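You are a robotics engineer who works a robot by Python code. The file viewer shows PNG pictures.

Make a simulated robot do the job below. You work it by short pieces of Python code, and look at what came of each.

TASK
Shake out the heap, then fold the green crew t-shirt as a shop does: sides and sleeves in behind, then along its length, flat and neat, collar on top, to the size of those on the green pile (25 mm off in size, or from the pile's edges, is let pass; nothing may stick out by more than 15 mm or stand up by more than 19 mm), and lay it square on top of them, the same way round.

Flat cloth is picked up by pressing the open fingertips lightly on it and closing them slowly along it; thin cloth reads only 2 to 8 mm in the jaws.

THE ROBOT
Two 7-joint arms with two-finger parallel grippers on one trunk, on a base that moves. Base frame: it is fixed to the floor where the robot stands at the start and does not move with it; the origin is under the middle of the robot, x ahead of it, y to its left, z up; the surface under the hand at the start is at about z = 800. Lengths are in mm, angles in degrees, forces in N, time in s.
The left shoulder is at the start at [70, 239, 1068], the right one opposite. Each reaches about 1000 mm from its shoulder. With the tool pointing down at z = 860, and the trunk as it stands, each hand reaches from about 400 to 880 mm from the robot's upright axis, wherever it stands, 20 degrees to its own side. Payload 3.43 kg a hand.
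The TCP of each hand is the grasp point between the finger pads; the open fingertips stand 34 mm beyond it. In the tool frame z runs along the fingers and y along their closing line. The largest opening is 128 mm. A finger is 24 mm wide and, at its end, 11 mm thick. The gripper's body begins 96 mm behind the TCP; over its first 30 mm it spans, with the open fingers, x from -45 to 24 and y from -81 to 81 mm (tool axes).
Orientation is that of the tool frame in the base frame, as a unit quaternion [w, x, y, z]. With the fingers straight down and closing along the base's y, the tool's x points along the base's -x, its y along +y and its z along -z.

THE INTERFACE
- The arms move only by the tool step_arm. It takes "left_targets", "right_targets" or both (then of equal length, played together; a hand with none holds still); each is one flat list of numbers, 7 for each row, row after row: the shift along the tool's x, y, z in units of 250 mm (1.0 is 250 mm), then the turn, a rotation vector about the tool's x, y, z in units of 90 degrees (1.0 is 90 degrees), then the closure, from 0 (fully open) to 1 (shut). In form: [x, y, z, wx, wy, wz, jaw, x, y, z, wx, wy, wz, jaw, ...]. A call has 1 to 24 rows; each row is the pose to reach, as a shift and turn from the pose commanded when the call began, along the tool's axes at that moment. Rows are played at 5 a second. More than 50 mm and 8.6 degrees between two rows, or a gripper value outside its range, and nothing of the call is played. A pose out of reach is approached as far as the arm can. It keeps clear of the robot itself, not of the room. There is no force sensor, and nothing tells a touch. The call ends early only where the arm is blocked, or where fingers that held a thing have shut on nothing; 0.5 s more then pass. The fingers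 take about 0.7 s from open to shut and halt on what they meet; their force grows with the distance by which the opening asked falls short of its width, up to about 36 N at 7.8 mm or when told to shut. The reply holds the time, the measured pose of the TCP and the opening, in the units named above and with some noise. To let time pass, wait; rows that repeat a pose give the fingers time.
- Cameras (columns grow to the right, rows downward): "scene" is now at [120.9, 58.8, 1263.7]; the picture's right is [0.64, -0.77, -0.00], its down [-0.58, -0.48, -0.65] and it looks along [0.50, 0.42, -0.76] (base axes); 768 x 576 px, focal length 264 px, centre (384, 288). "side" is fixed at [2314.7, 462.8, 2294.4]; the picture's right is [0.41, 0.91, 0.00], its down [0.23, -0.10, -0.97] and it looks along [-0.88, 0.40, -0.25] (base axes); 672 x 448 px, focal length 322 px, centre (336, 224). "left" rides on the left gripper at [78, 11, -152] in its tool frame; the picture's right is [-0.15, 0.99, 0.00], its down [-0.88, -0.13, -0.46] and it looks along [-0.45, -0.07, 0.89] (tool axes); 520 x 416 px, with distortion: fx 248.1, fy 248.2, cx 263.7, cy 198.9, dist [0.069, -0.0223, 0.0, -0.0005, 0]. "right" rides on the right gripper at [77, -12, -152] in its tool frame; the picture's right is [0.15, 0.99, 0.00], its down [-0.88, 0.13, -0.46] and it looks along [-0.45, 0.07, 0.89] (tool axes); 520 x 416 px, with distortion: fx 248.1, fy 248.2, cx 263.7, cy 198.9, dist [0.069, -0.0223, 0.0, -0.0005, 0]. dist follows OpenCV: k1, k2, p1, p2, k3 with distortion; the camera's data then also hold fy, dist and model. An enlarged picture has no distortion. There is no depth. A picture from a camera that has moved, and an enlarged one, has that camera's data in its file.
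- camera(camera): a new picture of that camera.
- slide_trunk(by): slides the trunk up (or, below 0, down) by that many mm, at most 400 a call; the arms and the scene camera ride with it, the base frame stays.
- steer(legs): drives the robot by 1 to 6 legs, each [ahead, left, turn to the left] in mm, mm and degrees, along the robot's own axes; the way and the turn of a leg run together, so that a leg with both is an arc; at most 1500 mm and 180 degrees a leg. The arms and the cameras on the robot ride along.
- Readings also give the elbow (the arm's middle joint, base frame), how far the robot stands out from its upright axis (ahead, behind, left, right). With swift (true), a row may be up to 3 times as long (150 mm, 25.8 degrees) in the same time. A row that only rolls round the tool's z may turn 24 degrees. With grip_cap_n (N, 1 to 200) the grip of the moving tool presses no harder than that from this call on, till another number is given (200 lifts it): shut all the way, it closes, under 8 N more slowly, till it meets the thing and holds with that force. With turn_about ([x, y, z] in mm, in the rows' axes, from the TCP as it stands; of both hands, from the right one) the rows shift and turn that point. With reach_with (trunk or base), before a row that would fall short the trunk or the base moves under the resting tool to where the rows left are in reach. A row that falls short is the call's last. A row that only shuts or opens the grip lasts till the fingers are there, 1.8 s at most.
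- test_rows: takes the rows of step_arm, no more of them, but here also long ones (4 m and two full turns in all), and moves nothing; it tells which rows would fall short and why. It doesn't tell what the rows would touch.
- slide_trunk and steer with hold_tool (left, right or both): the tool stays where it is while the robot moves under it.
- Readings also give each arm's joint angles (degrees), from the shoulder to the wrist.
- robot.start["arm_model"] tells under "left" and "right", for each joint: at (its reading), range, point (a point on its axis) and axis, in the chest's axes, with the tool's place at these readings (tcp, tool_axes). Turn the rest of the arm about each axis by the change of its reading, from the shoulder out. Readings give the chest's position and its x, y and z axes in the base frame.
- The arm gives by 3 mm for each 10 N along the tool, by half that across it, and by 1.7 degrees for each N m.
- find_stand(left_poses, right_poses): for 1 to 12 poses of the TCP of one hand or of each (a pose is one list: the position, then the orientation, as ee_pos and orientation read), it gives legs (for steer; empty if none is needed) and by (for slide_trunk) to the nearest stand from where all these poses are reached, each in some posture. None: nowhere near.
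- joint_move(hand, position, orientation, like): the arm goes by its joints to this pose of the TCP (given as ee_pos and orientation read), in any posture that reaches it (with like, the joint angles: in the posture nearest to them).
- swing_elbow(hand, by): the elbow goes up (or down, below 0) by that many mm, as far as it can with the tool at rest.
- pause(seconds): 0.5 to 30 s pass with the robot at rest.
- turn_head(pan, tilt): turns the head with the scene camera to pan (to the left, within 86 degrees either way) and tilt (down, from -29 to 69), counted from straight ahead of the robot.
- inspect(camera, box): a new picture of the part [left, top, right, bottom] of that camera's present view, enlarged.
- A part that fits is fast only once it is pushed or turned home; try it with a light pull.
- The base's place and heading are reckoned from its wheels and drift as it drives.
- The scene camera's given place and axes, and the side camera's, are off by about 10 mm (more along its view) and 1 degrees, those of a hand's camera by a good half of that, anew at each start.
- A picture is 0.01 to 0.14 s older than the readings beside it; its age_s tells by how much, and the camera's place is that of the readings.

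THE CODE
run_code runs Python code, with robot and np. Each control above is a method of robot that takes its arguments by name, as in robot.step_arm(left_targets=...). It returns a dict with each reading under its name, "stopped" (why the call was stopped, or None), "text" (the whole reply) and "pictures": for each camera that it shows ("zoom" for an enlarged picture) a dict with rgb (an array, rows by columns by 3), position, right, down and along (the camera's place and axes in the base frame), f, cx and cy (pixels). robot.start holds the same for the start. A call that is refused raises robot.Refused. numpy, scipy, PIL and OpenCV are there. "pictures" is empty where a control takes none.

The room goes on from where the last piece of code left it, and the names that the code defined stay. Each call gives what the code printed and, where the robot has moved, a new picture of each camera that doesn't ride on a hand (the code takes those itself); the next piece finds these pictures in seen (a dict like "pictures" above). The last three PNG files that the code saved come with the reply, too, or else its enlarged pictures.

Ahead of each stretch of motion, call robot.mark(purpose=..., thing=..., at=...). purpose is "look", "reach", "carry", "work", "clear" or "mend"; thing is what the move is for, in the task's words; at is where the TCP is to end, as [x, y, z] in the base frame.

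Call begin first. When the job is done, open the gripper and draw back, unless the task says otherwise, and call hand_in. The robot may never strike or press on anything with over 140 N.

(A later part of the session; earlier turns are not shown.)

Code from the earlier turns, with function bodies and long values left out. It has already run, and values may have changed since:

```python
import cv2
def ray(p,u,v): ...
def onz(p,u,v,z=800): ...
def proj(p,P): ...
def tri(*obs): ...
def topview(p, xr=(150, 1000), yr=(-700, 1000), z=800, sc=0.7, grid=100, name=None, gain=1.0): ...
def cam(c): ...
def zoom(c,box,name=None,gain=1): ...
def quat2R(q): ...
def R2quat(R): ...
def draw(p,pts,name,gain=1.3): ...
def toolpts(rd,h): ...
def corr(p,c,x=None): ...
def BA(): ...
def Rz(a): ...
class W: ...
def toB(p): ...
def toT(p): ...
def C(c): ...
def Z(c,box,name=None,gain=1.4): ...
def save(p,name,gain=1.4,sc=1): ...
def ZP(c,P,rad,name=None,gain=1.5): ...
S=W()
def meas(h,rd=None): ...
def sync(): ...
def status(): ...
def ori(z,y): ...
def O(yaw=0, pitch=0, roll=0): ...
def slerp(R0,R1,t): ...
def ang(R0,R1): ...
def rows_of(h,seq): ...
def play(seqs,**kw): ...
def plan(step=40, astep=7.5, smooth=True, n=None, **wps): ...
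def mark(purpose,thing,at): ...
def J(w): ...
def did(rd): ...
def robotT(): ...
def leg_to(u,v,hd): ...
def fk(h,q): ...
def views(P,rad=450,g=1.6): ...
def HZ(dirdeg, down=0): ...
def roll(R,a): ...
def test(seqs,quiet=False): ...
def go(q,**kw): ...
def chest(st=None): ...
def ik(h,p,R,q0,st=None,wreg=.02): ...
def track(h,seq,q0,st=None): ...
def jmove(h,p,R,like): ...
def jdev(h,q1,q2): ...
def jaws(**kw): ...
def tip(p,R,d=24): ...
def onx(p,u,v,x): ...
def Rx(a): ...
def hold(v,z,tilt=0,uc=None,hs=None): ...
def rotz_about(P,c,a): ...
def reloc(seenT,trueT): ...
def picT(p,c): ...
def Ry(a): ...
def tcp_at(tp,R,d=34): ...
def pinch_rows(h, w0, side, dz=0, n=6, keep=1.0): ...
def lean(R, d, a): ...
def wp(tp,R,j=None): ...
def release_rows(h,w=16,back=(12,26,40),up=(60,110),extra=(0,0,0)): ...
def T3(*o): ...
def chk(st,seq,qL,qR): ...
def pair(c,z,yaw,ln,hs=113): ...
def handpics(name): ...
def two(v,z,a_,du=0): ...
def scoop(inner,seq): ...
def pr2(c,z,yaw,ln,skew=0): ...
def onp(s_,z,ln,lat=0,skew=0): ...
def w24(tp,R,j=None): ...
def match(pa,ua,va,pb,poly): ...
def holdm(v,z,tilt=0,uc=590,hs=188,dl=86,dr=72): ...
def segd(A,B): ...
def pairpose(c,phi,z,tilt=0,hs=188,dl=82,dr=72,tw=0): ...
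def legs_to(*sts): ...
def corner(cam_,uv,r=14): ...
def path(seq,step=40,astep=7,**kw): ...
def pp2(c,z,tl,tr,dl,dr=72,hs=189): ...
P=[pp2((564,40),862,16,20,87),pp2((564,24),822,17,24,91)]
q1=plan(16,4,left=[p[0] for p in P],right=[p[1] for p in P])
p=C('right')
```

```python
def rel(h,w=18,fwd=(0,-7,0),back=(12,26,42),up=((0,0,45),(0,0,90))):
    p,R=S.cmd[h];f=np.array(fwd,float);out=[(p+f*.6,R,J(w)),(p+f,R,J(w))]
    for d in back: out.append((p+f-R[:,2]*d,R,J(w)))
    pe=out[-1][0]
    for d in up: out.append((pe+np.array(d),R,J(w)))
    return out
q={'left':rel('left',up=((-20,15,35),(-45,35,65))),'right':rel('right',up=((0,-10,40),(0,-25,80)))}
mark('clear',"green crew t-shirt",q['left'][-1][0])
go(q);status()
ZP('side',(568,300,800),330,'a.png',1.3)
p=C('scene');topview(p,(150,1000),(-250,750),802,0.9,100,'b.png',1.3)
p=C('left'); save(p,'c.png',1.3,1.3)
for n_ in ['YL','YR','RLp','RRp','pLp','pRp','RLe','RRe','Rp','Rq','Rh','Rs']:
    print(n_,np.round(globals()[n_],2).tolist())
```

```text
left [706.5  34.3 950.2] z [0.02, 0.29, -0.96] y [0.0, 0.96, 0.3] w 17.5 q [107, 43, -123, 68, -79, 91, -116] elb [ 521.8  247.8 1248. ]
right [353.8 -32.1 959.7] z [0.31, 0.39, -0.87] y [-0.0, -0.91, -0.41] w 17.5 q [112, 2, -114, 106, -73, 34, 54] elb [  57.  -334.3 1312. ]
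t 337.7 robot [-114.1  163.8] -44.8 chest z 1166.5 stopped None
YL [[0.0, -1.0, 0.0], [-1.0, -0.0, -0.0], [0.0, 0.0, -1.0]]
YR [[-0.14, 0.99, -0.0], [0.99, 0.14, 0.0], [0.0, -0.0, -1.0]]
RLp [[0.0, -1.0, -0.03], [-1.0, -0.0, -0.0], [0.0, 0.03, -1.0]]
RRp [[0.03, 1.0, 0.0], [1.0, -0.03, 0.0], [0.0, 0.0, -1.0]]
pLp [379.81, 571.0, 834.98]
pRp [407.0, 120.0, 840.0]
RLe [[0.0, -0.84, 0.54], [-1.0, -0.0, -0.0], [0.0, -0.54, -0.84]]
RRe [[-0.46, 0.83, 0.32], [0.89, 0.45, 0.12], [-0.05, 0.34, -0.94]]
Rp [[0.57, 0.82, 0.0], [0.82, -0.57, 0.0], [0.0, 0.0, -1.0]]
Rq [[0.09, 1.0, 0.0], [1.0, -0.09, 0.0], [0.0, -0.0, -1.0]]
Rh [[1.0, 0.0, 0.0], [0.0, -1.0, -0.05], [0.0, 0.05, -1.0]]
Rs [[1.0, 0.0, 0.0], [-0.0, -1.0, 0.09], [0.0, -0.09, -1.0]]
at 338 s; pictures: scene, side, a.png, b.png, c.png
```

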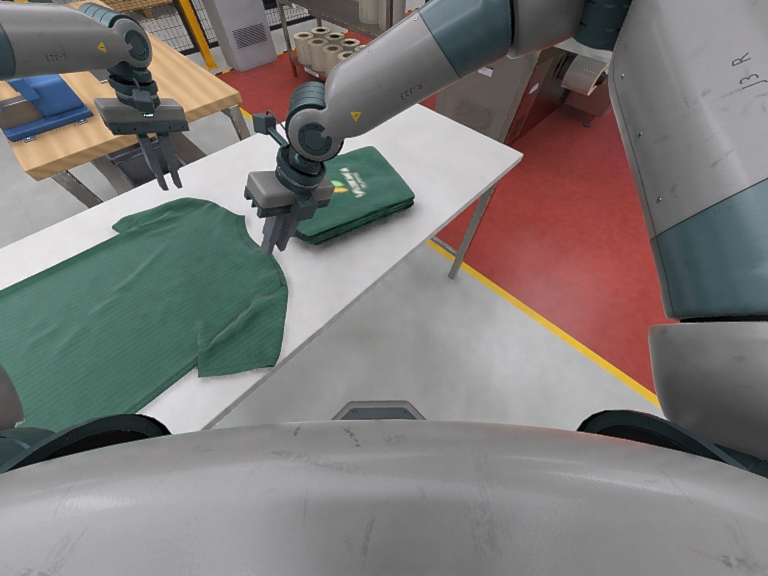

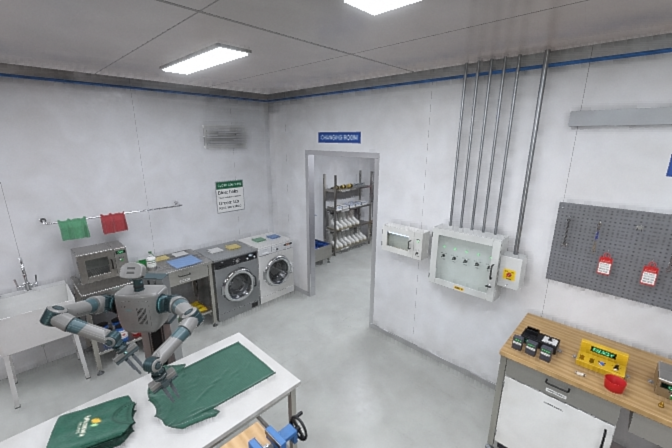

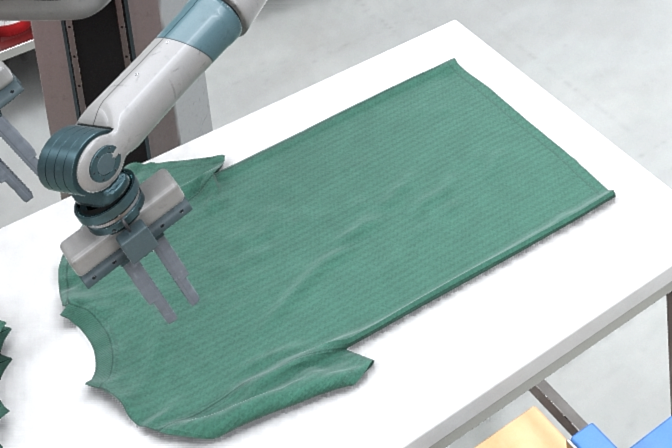

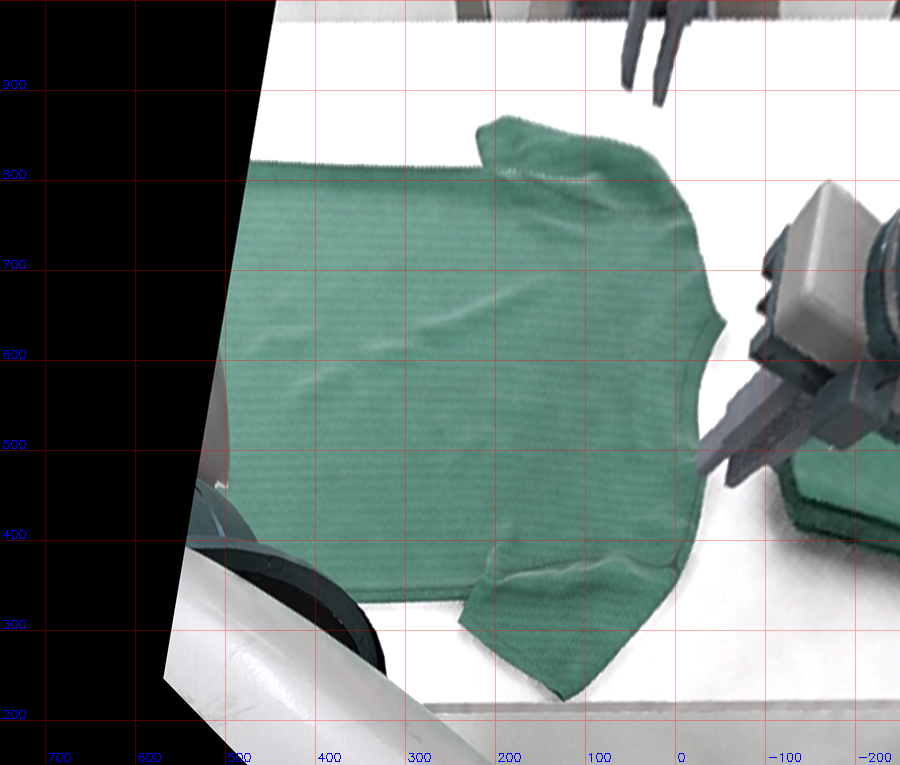

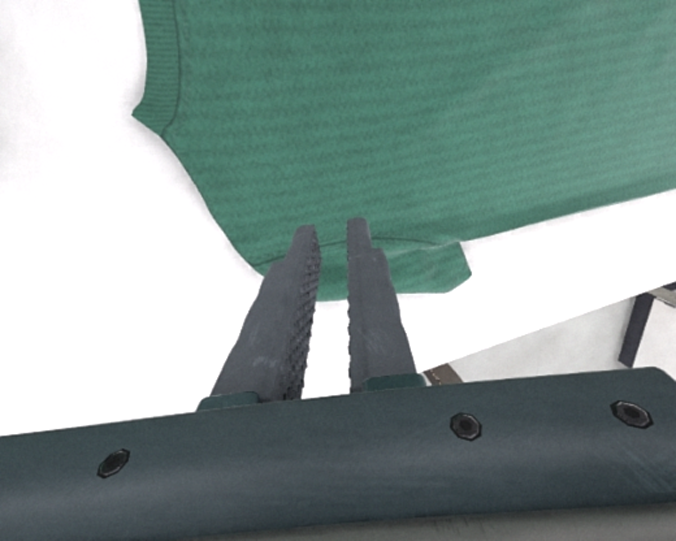

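```python
mark('reach',"green crew t-shirt's near side",(570,790,950))
did(robot.steer(legs=legs_to((-95,300,0))));status()
p=C('scene');topview(p,(150,1000),(-250,750),802,0.9,100,'b.png',1.2)
ZP('side',(568,300,800),330,'a.png',1.3)
```

```text
left [571.1 794.  950.4] z [-0.2, 0.22, -0.96] y [-0.68, 0.67, 0.3] w 17.5 q [107, 44, -123, 68, -79, 91, -116] elb [ 289.1  812.7 1249. ]
right [370.1 496.7 959.7] z [-0.06, 0.49, -0.87] y [0.65, -0.65, -0.4] w 17.5 q [112, 2, -114, 106, -73, 34, 54] elb [ 376.2   72.6 1312. ]
t 340.6 robot [-97.1 298.4] 0.0 chest z 1166.5 stopped None
at 341 s; pictures: scene, side, b.png, a.png
```

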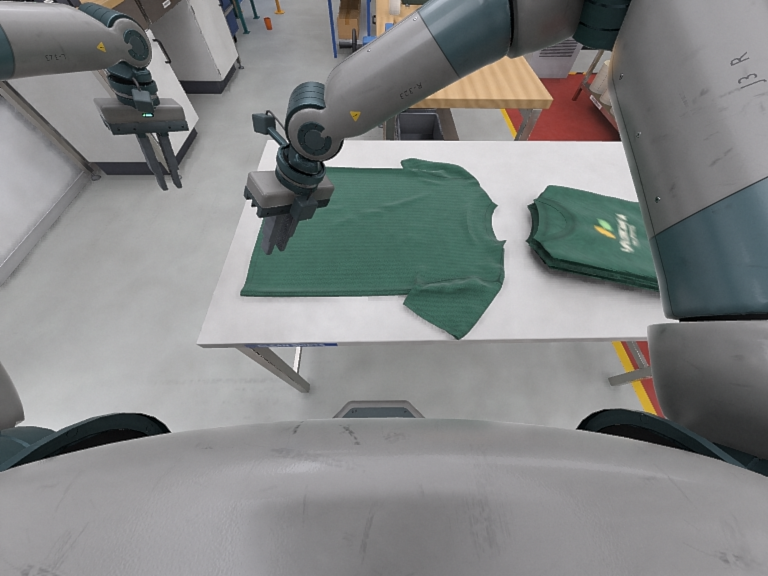

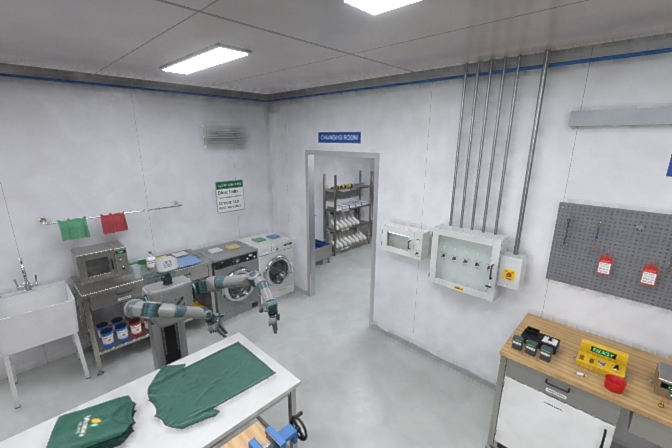

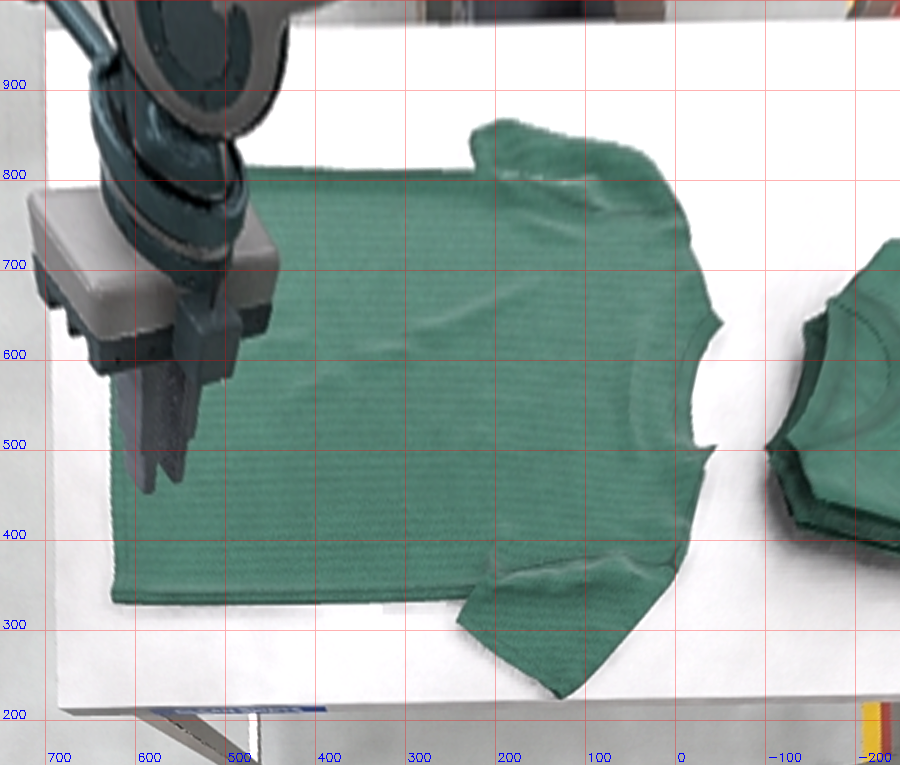

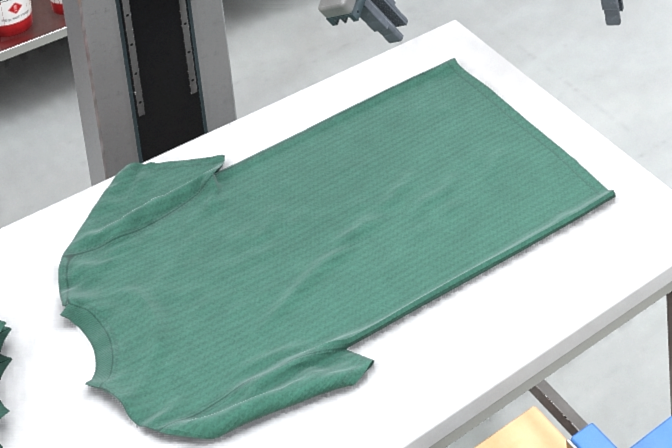

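```python
def tv(cam_,xr,yr,z=802,sc=1.5,grid=50,name=None,gain=1.3):
    p=C(cam_);P=np.array([[x,y,z] for x in xr for y in yr],float);uv=proj(p,P);H,Wd=p['rgb'].shape[:2]
    b=[max(0,uv[:,0].min()-3),max(0,uv[:,1].min()-3),min(Wd,uv[:,0].max()+3),min(H,uv[:,1].max()+3)]
    zp=Z(cam_,b);topview(zp,xr,yr,z,sc,grid,name,gain);return zp
def edge_fit(p,a,b,n,z=800,half=25):
    # strongest brightness step across the line a-b, sampled at n places
    a=np.array(a,float);b=np.array(b,float);d=(b-a)/np.linalg.norm(b-a);nrm=np.array([-d[1],d[0]]);g=p['rgb'].astype(np.float32).mean(2);out=[]
    for t in np.linspace(0,1,n):
        c=a*(1-t)+b*t;s=np.arange(-half,half+.1,.5);acc=0
        for o in (-6,-3,0,3,6):
            P=c+o*d+s[:,None]*nrm;uv=proj(p,np.c_[P,np.full(len(s),z)]).astype(np.float32)
            acc=acc+cv2.remap(g,uv[None,:,0]-.5,uv[None,:,1]-.5,cv2.INTER_LINEAR)[0]
        gr=np.abs(np.convolve(acc,[1,1,1,1,0,-1,-1,-1,-1],'same'));gr[:6]=0;gr[-6:]=0
        out.append(c+s[gr.argmax()]*nrm)
    return np.array(out)
zp=tv('scene',(150,1020),(-250,750),800,0.9,100,'a.png',1.0)
print(edge_fit(zp,(977,250),(977,-150),5).round(1).tolist())
print(edge_fit(zp,(222,350),(222,-180),6).round(1).tolist())
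print(edge_fit(zp,(260,690),(560,690),4).round(1).tolist())
```

```text
[[973.5, 250.0], [975.5, 150.0], [977.5, 50.0], [979.5, -50.0], [978.0, -150.0]]
[[219.0, 350.0], [221.0, 244.0], [221.5, 138.0], [225.5, 32.0], [226.0, -74.0], [228.0, -180.0]]
[[260.0, 687.5], [360.0, 689.5], [460.0, 691.0], [560.0, 693.5]]
at 341 s; pictures: a.png
```

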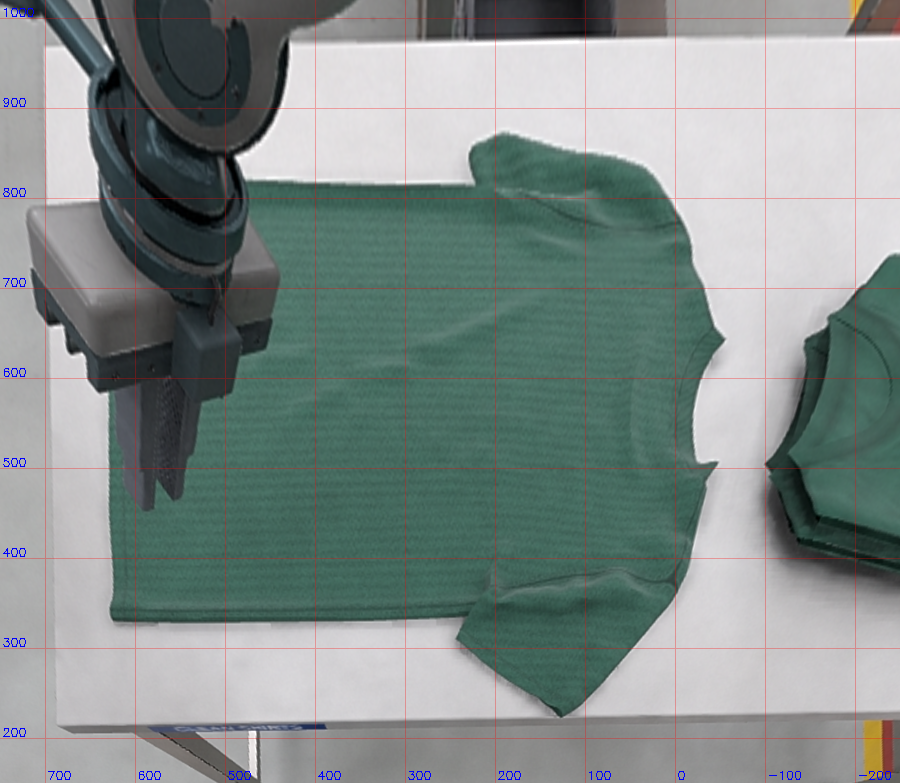

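```python
reloc([(213,686.7),(966,700),(240.5,-896)],[(222,688),(977,690),(222,-895)])
zp=tv('scene',(180,900),(-100,700),802,1.1,50,'a.png',1.3)
YL=HZ(-90,90);YR=HZ(90,90)
q1=plan(42,7.5,left=[wp((352,602,880),YL,J(40))],right=[wp((245,128,880),YR,J(40))])
mark('reach',"green crew t-shirt's near hem corner and cuff",q1['left'][-1][0])
go(q1);status()
zp=tv('scene',(180,900),(-100,700),802,1.1,50,'a.png',1.3)
l=tv('left',(280,440),(540,700),802,4,20,'b.png',1.3)
r=tv('right',(180,340),(50,210),802,4,20,'c.png',1.3)
```

```text
reloc 1.0 [-0.5  2.6] res [[-0.6, -0.6], [1.2, 1.3], [-0.6, -0.7]]
10 rows: right hand would fall short: row 9, 10 (row 9: joint 4 at its end (1 is at the shoulder); short by 8.0 mm and 1.0 degrees; the last pose is in reach with the trunk moved by -150.0 mm; with reach_with the robot looks for a place from which the rows are in reach)
left [582.5 789.7 950.4] z [-0.19, 0.22, -0.96] y [-0.67, 0.69, 0.3] w 17.5 q [107, 44, -123, 68, -79, 91, -116] elb [ 300.9  813.3 1249. ]
right [376.4 495.9 959.7] z [-0.05, 0.49, -0.87] y [0.64, -0.66, -0.4] w 17.5 q [112, 2, -114, 106, -73, 34, 54] elb [ 375.2   71.8 1312. ]
t 340.6 robot [-94.2 305.7] -1.0 chest z 1166.5 stopped None
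at 341 s; pictures: scene, side, a.png, b.png, c.png
```

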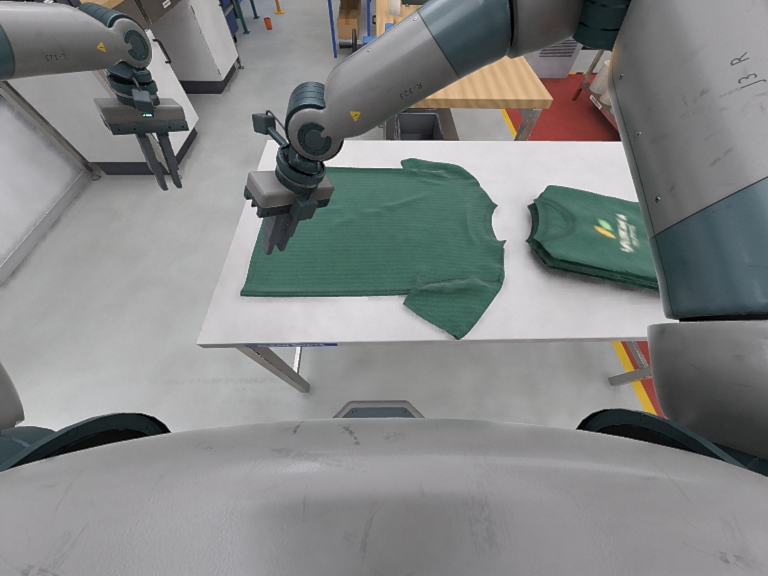

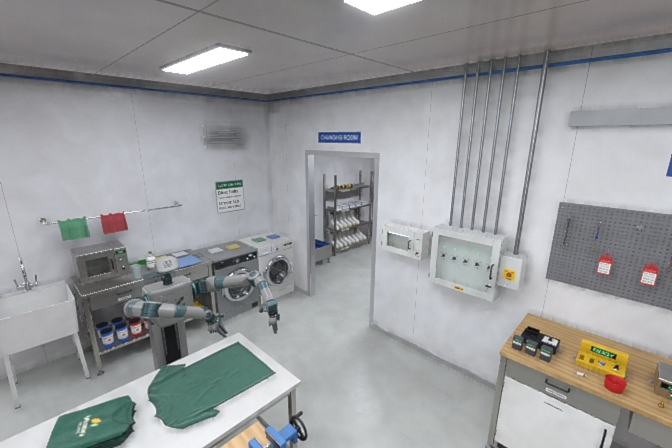

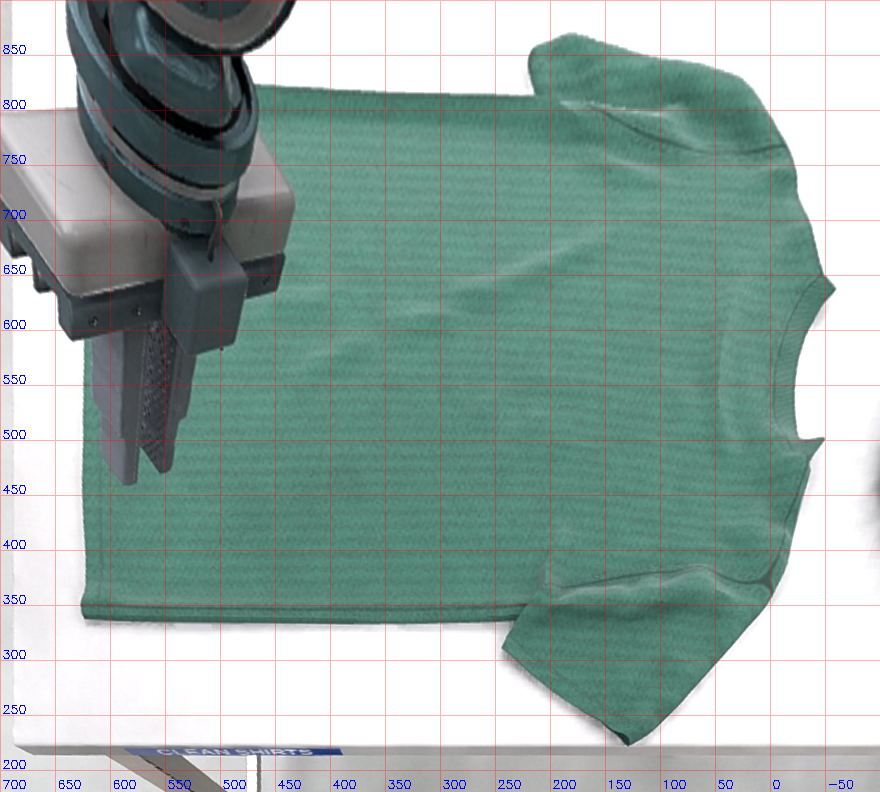

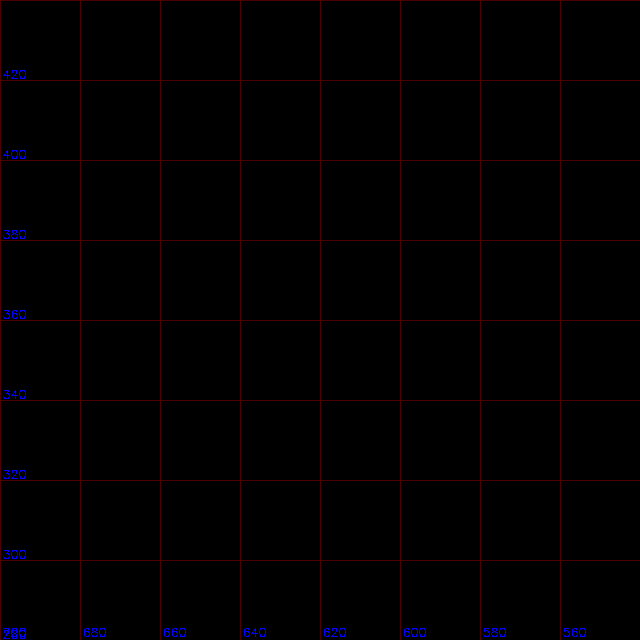

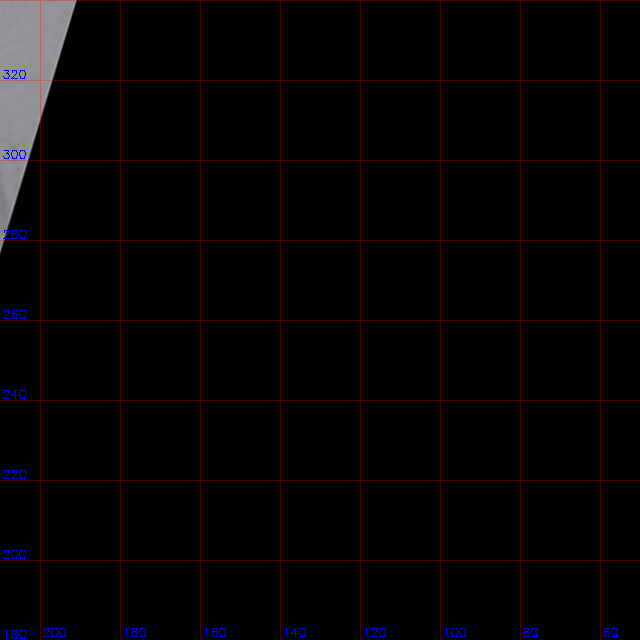

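```python
did(robot.steer(legs=legs_to((-148,312,-1))));status()
q1=plan(42,7.5,left=[wp((354,603,875),YL,J(40))],right=[wp((245,128,875),YR,J(40))])
if go(q1):
    status()
    zp=tv('scene',(180,900),(-100,700),802,1.1,50,'a.png',1.3)
    l=tv('left',(280,440),(540,700),802,4,20,'b.png',1.3)
    r=tv('right',(180,340),(50,210),802,4,20,'c.png',1.3)
```

```text
left [528.  794.7 951. ] z [-0.19, 0.23, -0.96] y [-0.66, 0.69, 0.3] w 17.5 q [107, 44, -123, 68, -79, 91, -116] elb [ 246.5  818.8 1249. ]
right [321.8 501.  960.1] z [-0.05, 0.49, -0.87] y [0.64, -0.66, -0.41] w 17.5 q [112, 2, -114, 106, -73, 34, 54] elb [ 320.7   77.3 1312. ]
t 342.6 robot [-154.2  308.6] -0.7 chest z 1166.5 stopped None
left [354.7 602.6 908.6] z [0.0, 0.0, -1.0] y [-1.0, -0.0, -0.0] w 39.5 q [112, 54, -123, 123, -87, 71, -25] elb [ 186.9  876.8 1254. ]
right [244.7 127.9 908.6] z [0.0, -0.0, -1.0] y [1.0, -0.0, 0.0] w 39.5 q [116, 37, -126, 141, -92, 62, 7] elb [ 243.4 -171.7 1304. ]
t 345.3 robot [-154.2  308.6] -0.6 chest z 1166.3 stopped None
at 345 s; pictures: scene, side, a.png, b.png, c.png
```

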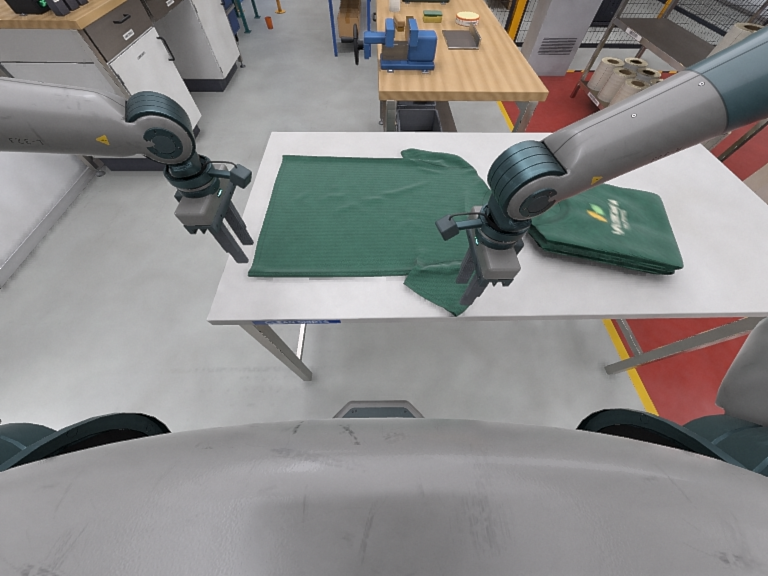

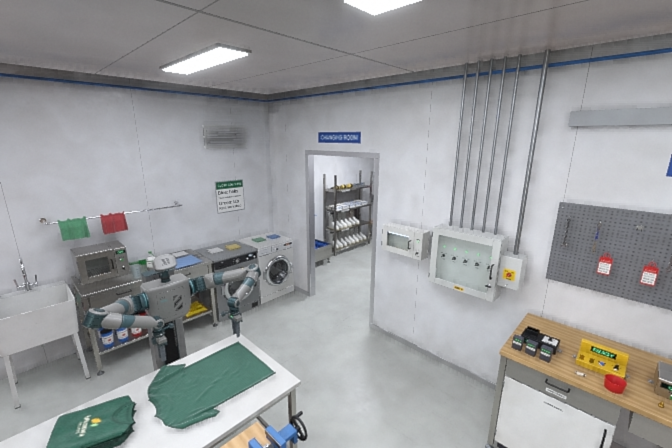

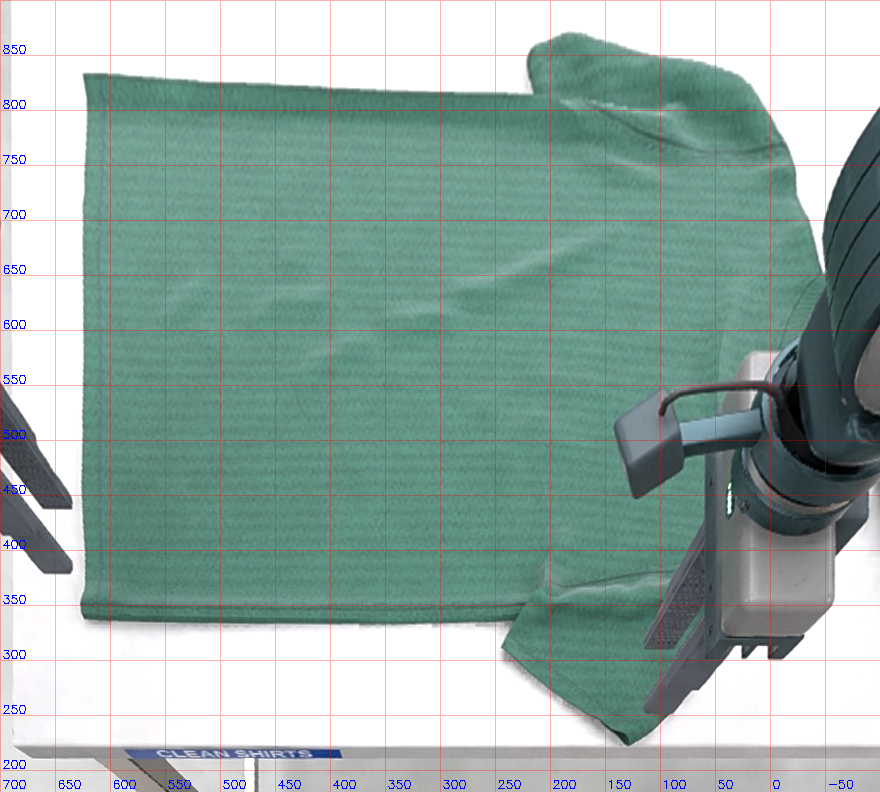

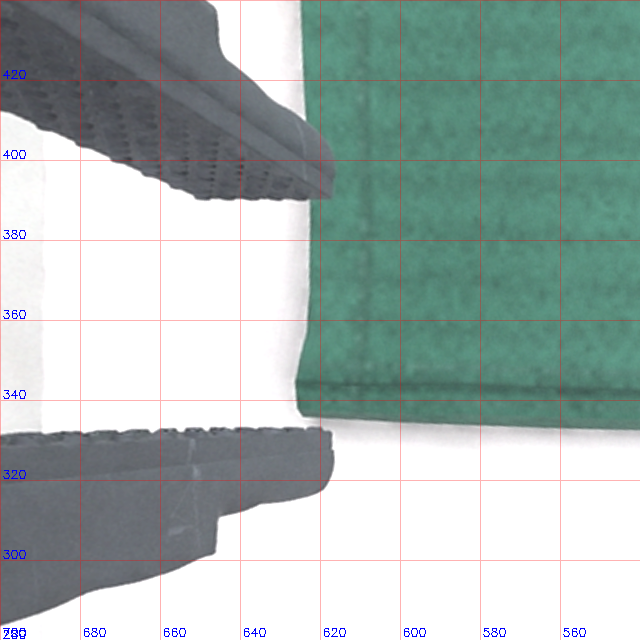

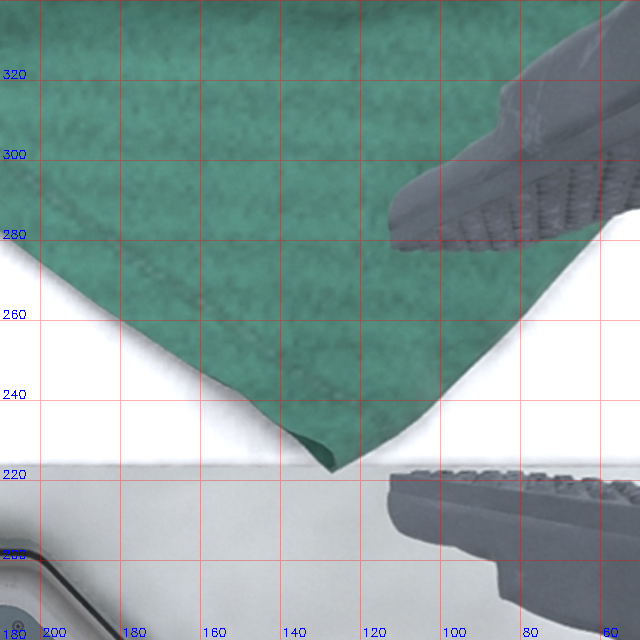

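```python
RLp=lean(YL,0,2.5);RRp=lean(YR,0,2.0)
q1=plan(22,7.5,left=[wp((351.5,603,815),RLp),wp((351.5,603,802.0),RLp)],right=[wp((238,130,815),RRp),wp((238,130,802.5),RRp)])
if go(q1):
    print(tip(*meas('left'),34),tip(*meas('right'),34))
    go({'left':pinch_rows('left',40,-1),'right':pinch_rows('right',40,1)})
status();handpics('a.png')
ZP('scene',(330,360,800),300,'b.png',1.3)
```

```text
[352.7 603.2 801.6] [237.9 130.  802. ]
left [368.5 602.9 836. ] z [0.04, 0.0, -1.0] y [-1.0, -0.0, -0.04] w 3.4 q [103, 53, -124, 120, -98, 65, -22] elb [ 203.7  870.5 1214. ]
right [254.4 130.2 836.4] z [0.03, 0.0, -1.0] y [1.0, -0.0, 0.03] w 3.0 q [104, 36, -126, 138, -107, 64, 12] elb [ 267.8 -168.3 1232. ]
t 349.3 robot [-154.2  308.5] -0.7 chest z 1166.4 stopped None
at 349 s; pictures: scene, side, a.png, b.png
```

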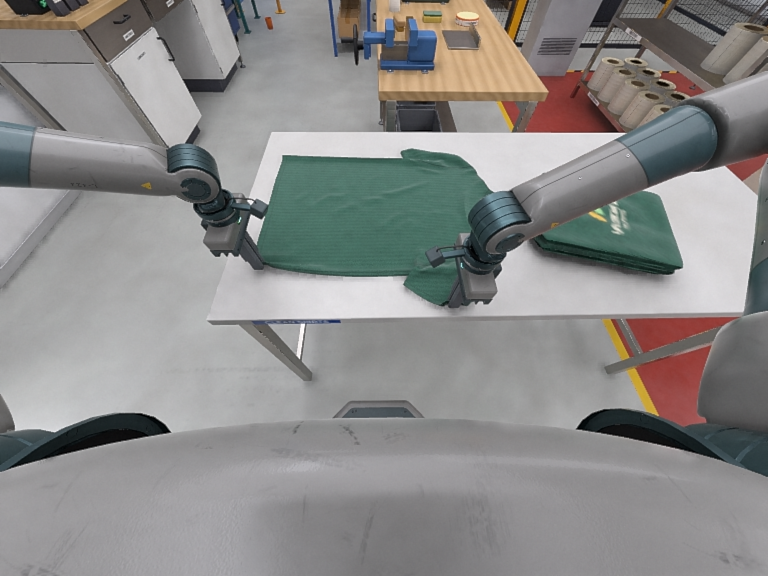

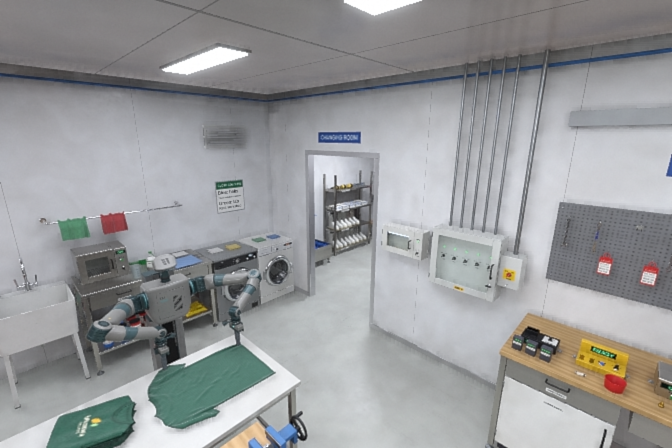

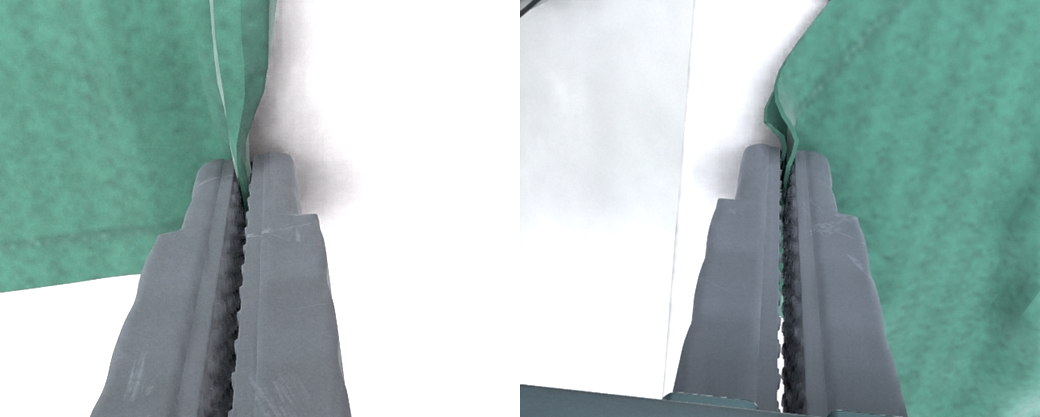

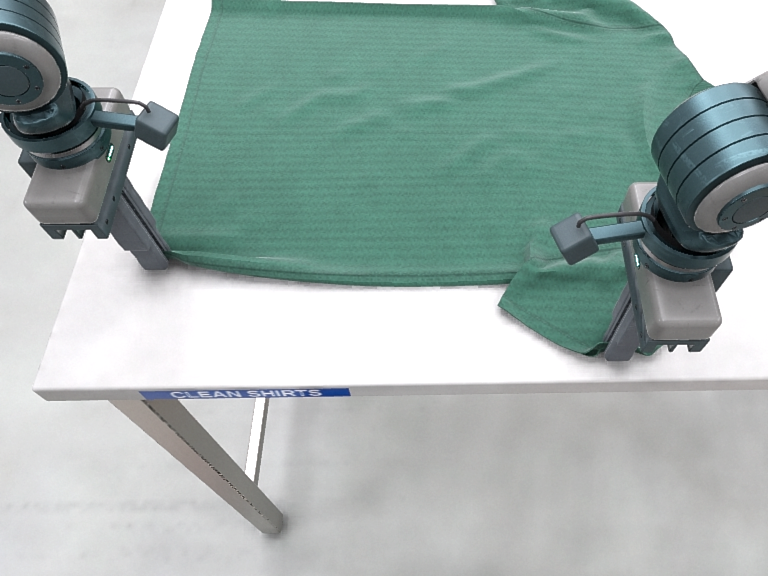

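```python
def arc(s,e,v0,v1,R0,lean0,lean1,ths,zend,k=.9):
    # held point goes from u=s to u=e over a half circle; lean in degrees toward +u
    out=[];c=(s+e)/2;r=(e-s)/2
    for th in ths:
        f=th/180;t=np.radians(th)
        g=np.clip((f-.25)/.75,0,1)
        R=lean(R0,0,lean0+(lean1-lean0)*g)
        out.append(wp((c-r*np.cos(t),v0+(v1-v0)*f,802+abs(r)*k*np.sin(t)+(zend-802)*min(1,f*2)),R,1.0))
    return out
mark('work',"green crew t-shirt's near side",(620,128,845))
AL=lambda ths: arc(370,499,603,603,YL,2.5,-33,ths,812,.8)
AR=lambda ths: arc(256,610,130,128,YR,2,-28,ths,817,.85)
t1=np.linspace(0,90,9)[1:];t2=np.linspace(90,168,8)[1:]
if go({'left':AL(t1),'right':AR(t1)}):
    did(robot.steer(legs=[[140,0,0]],hold_tool='both'));status()
    q=dict(left=AL(t2),right=AR(t2));print(test(q))
ZP('side',(500,300,800),330,'a.png',1.3)
ZP('scene',(450,330,800),330,'b.png',1.3)
```

```text
left [442.5 604.  896. ] z [-0.17, 0.0, -0.99] y [-0.99, -0.0, 0.17] w 3.4 q [110, 56, -122, 125, -81, 75, -26] elb [ 322.2  883.7 1239. ]
right [ 440.4  129.7 1001.1] z [-0.14, -0.0, -0.99] y [0.99, 0.01, -0.14] w 3.0 q [120, 38, -116, 125, -66, 74, -15] elb [ 370.  -179.6 1331. ]
t 355.3 robot [-10.1 309.1] -0.6 chest z 1167.3 stopped None
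7 rows: every row is in reach
True
at 355 s; pictures: scene, side, a.png, b.png
```

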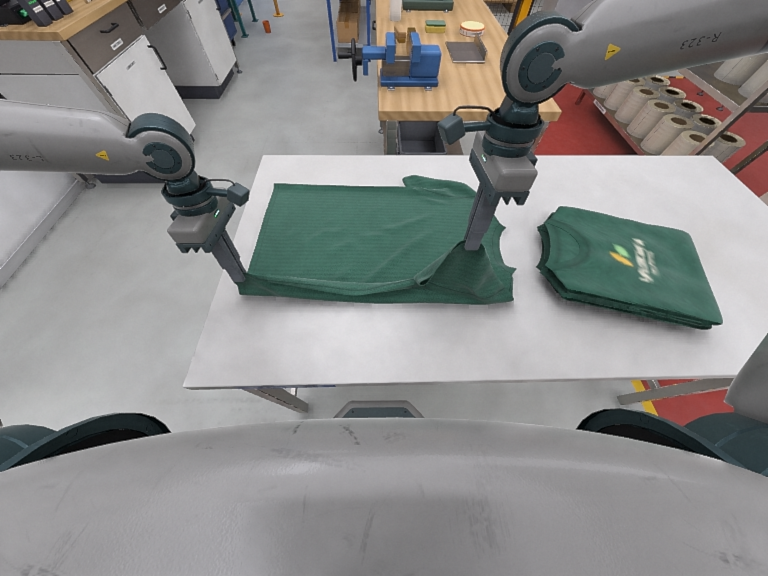

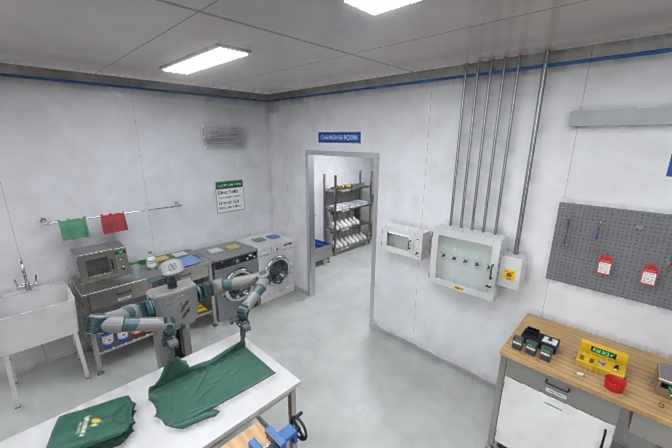

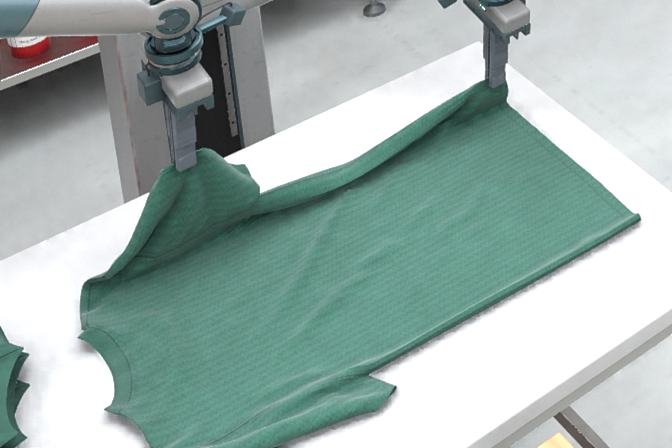

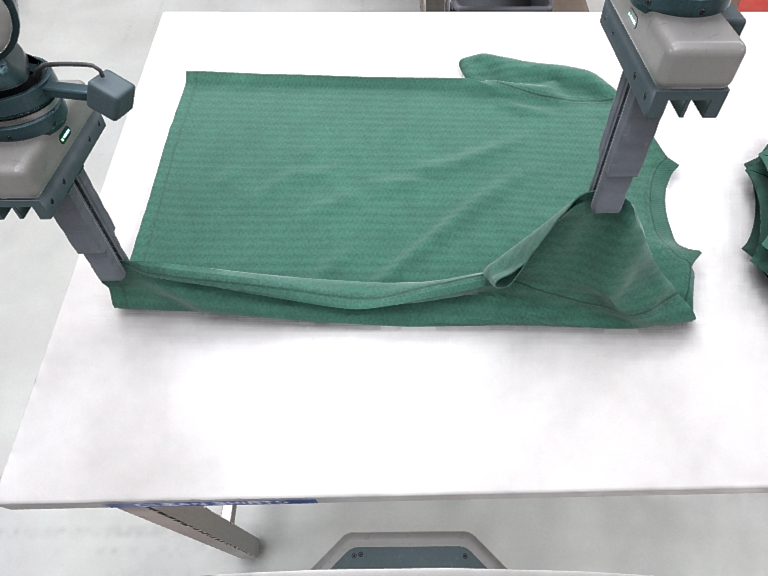

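```python
go(q);status()
zp=tv('scene',(330,900),(-100,700),804,1.1,50,'a.png',1.3)
ZP('side',(500,300,800),330,'b.png',1.3)
p=C('right'); save(p,'c.png',1.3,1.3)
```

```text
left [513.8 602.9 852.4] z [-0.49, 0.0, -0.87] y [-0.87, -0.0, 0.49] w 3.4 q [98, 43, -120, 94, -63, 86, -46] elb [ 400.3  813.  1200. ]
right [620.6 128.3 879.5] z [-0.43, -0.0, -0.9] y [0.9, 0.0, -0.43] w 3.0 q [98, 22, -118, 70, -57, 88, -50] elb [ 464.5  -67.3 1206. ]
t 357.5 robot [-10.1 309.1] -0.6 chest z 1166.9 stopped None
at 357 s; pictures: scene, side, a.png, b.png, c.png
```

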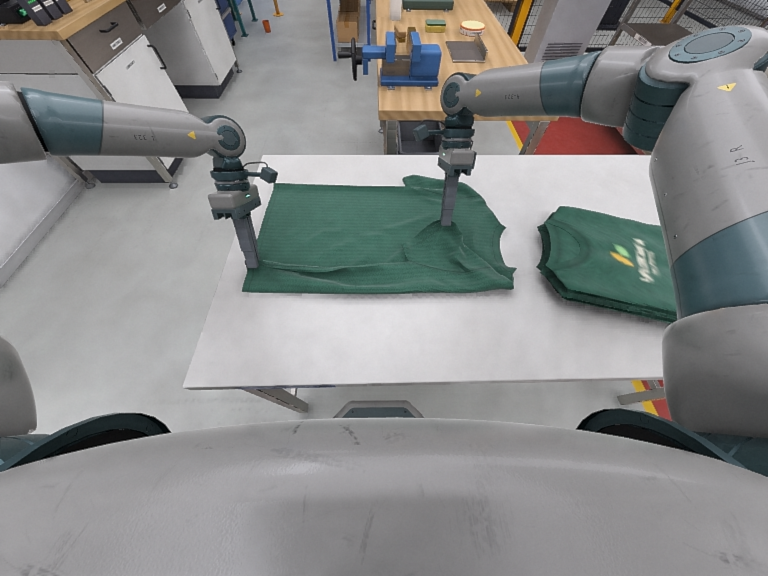

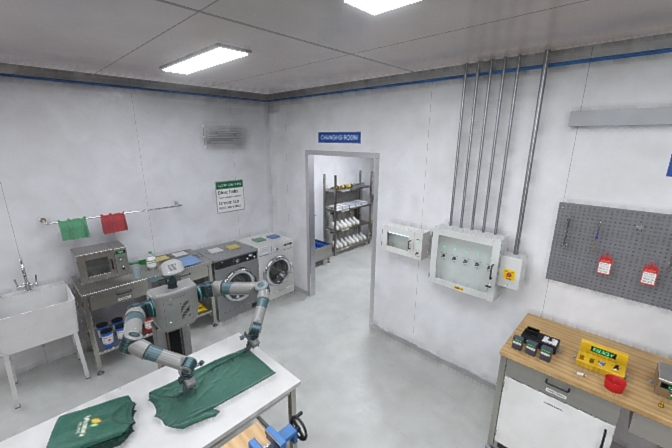

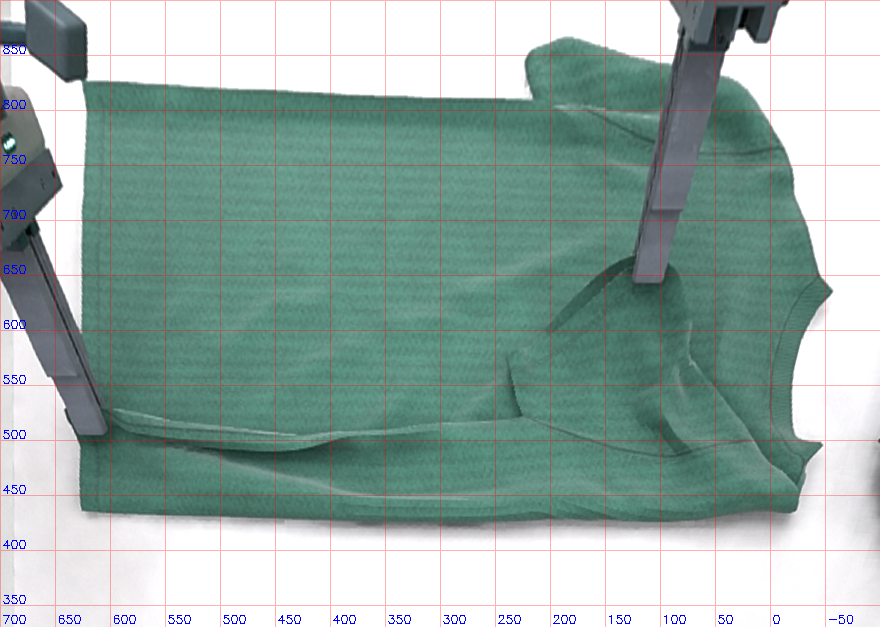

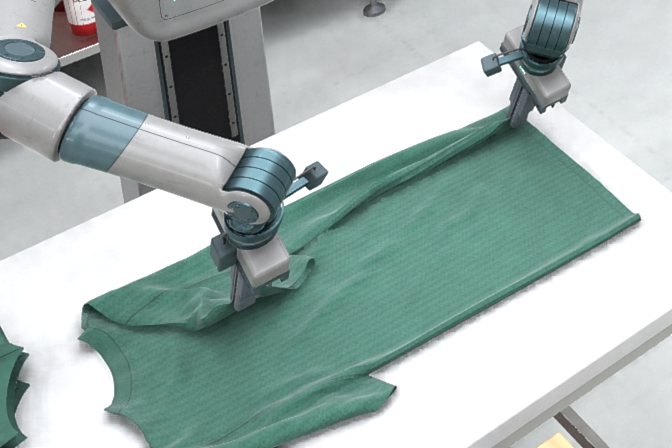

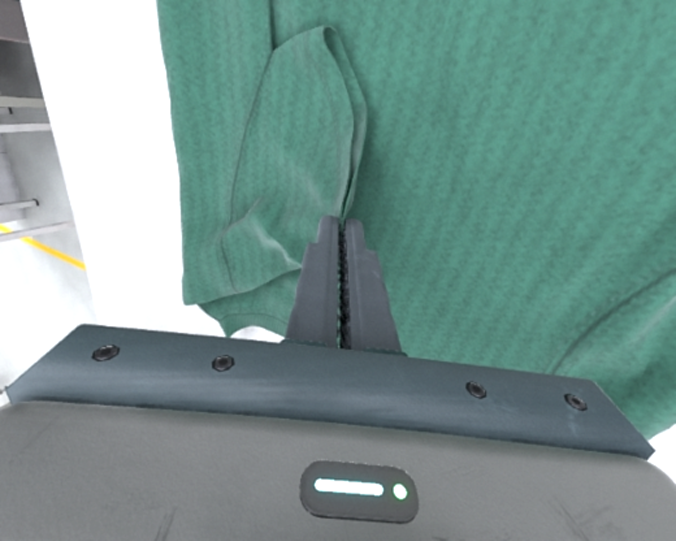

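```python
RLe=lean(YL,0,-35);RRe=lean(YR,0,-33)
q=plan(12,3,left=[wp((502,605,813),RLe)],right=[wp((620,124,836),lean(YR,0,-30)),wp((624,123,817),RRe)][1:])
if go(q):
    zp=tv('scene',(330,900),(-100,700),804,1.1,50,'a.png',1.3)
    ZP('side',(500,300,800),330,'b.png',1.3)
status()
```

```text
left [521.3 605.5 841.1] z [-0.57, 0.0, -0.82] y [-0.82, -0.0, 0.57] w 3.4 q [96, 40, -121, 87, -60, 89, -51] elb [ 415.   794.5 1188. ]
right [642.2 122.9 845.6] z [-0.54, 0.0, -0.84] y [0.84, 0.0, -0.54] w 3.0 q [91, 15, -118, 51, -55, 97, -60] elb [ 478.5  -21.  1157. ]
t 358.9 robot [-10.1 309.1] -0.6 chest z 1167.2 stopped None
at 359 s; pictures: scene, side, a.png, b.png
```

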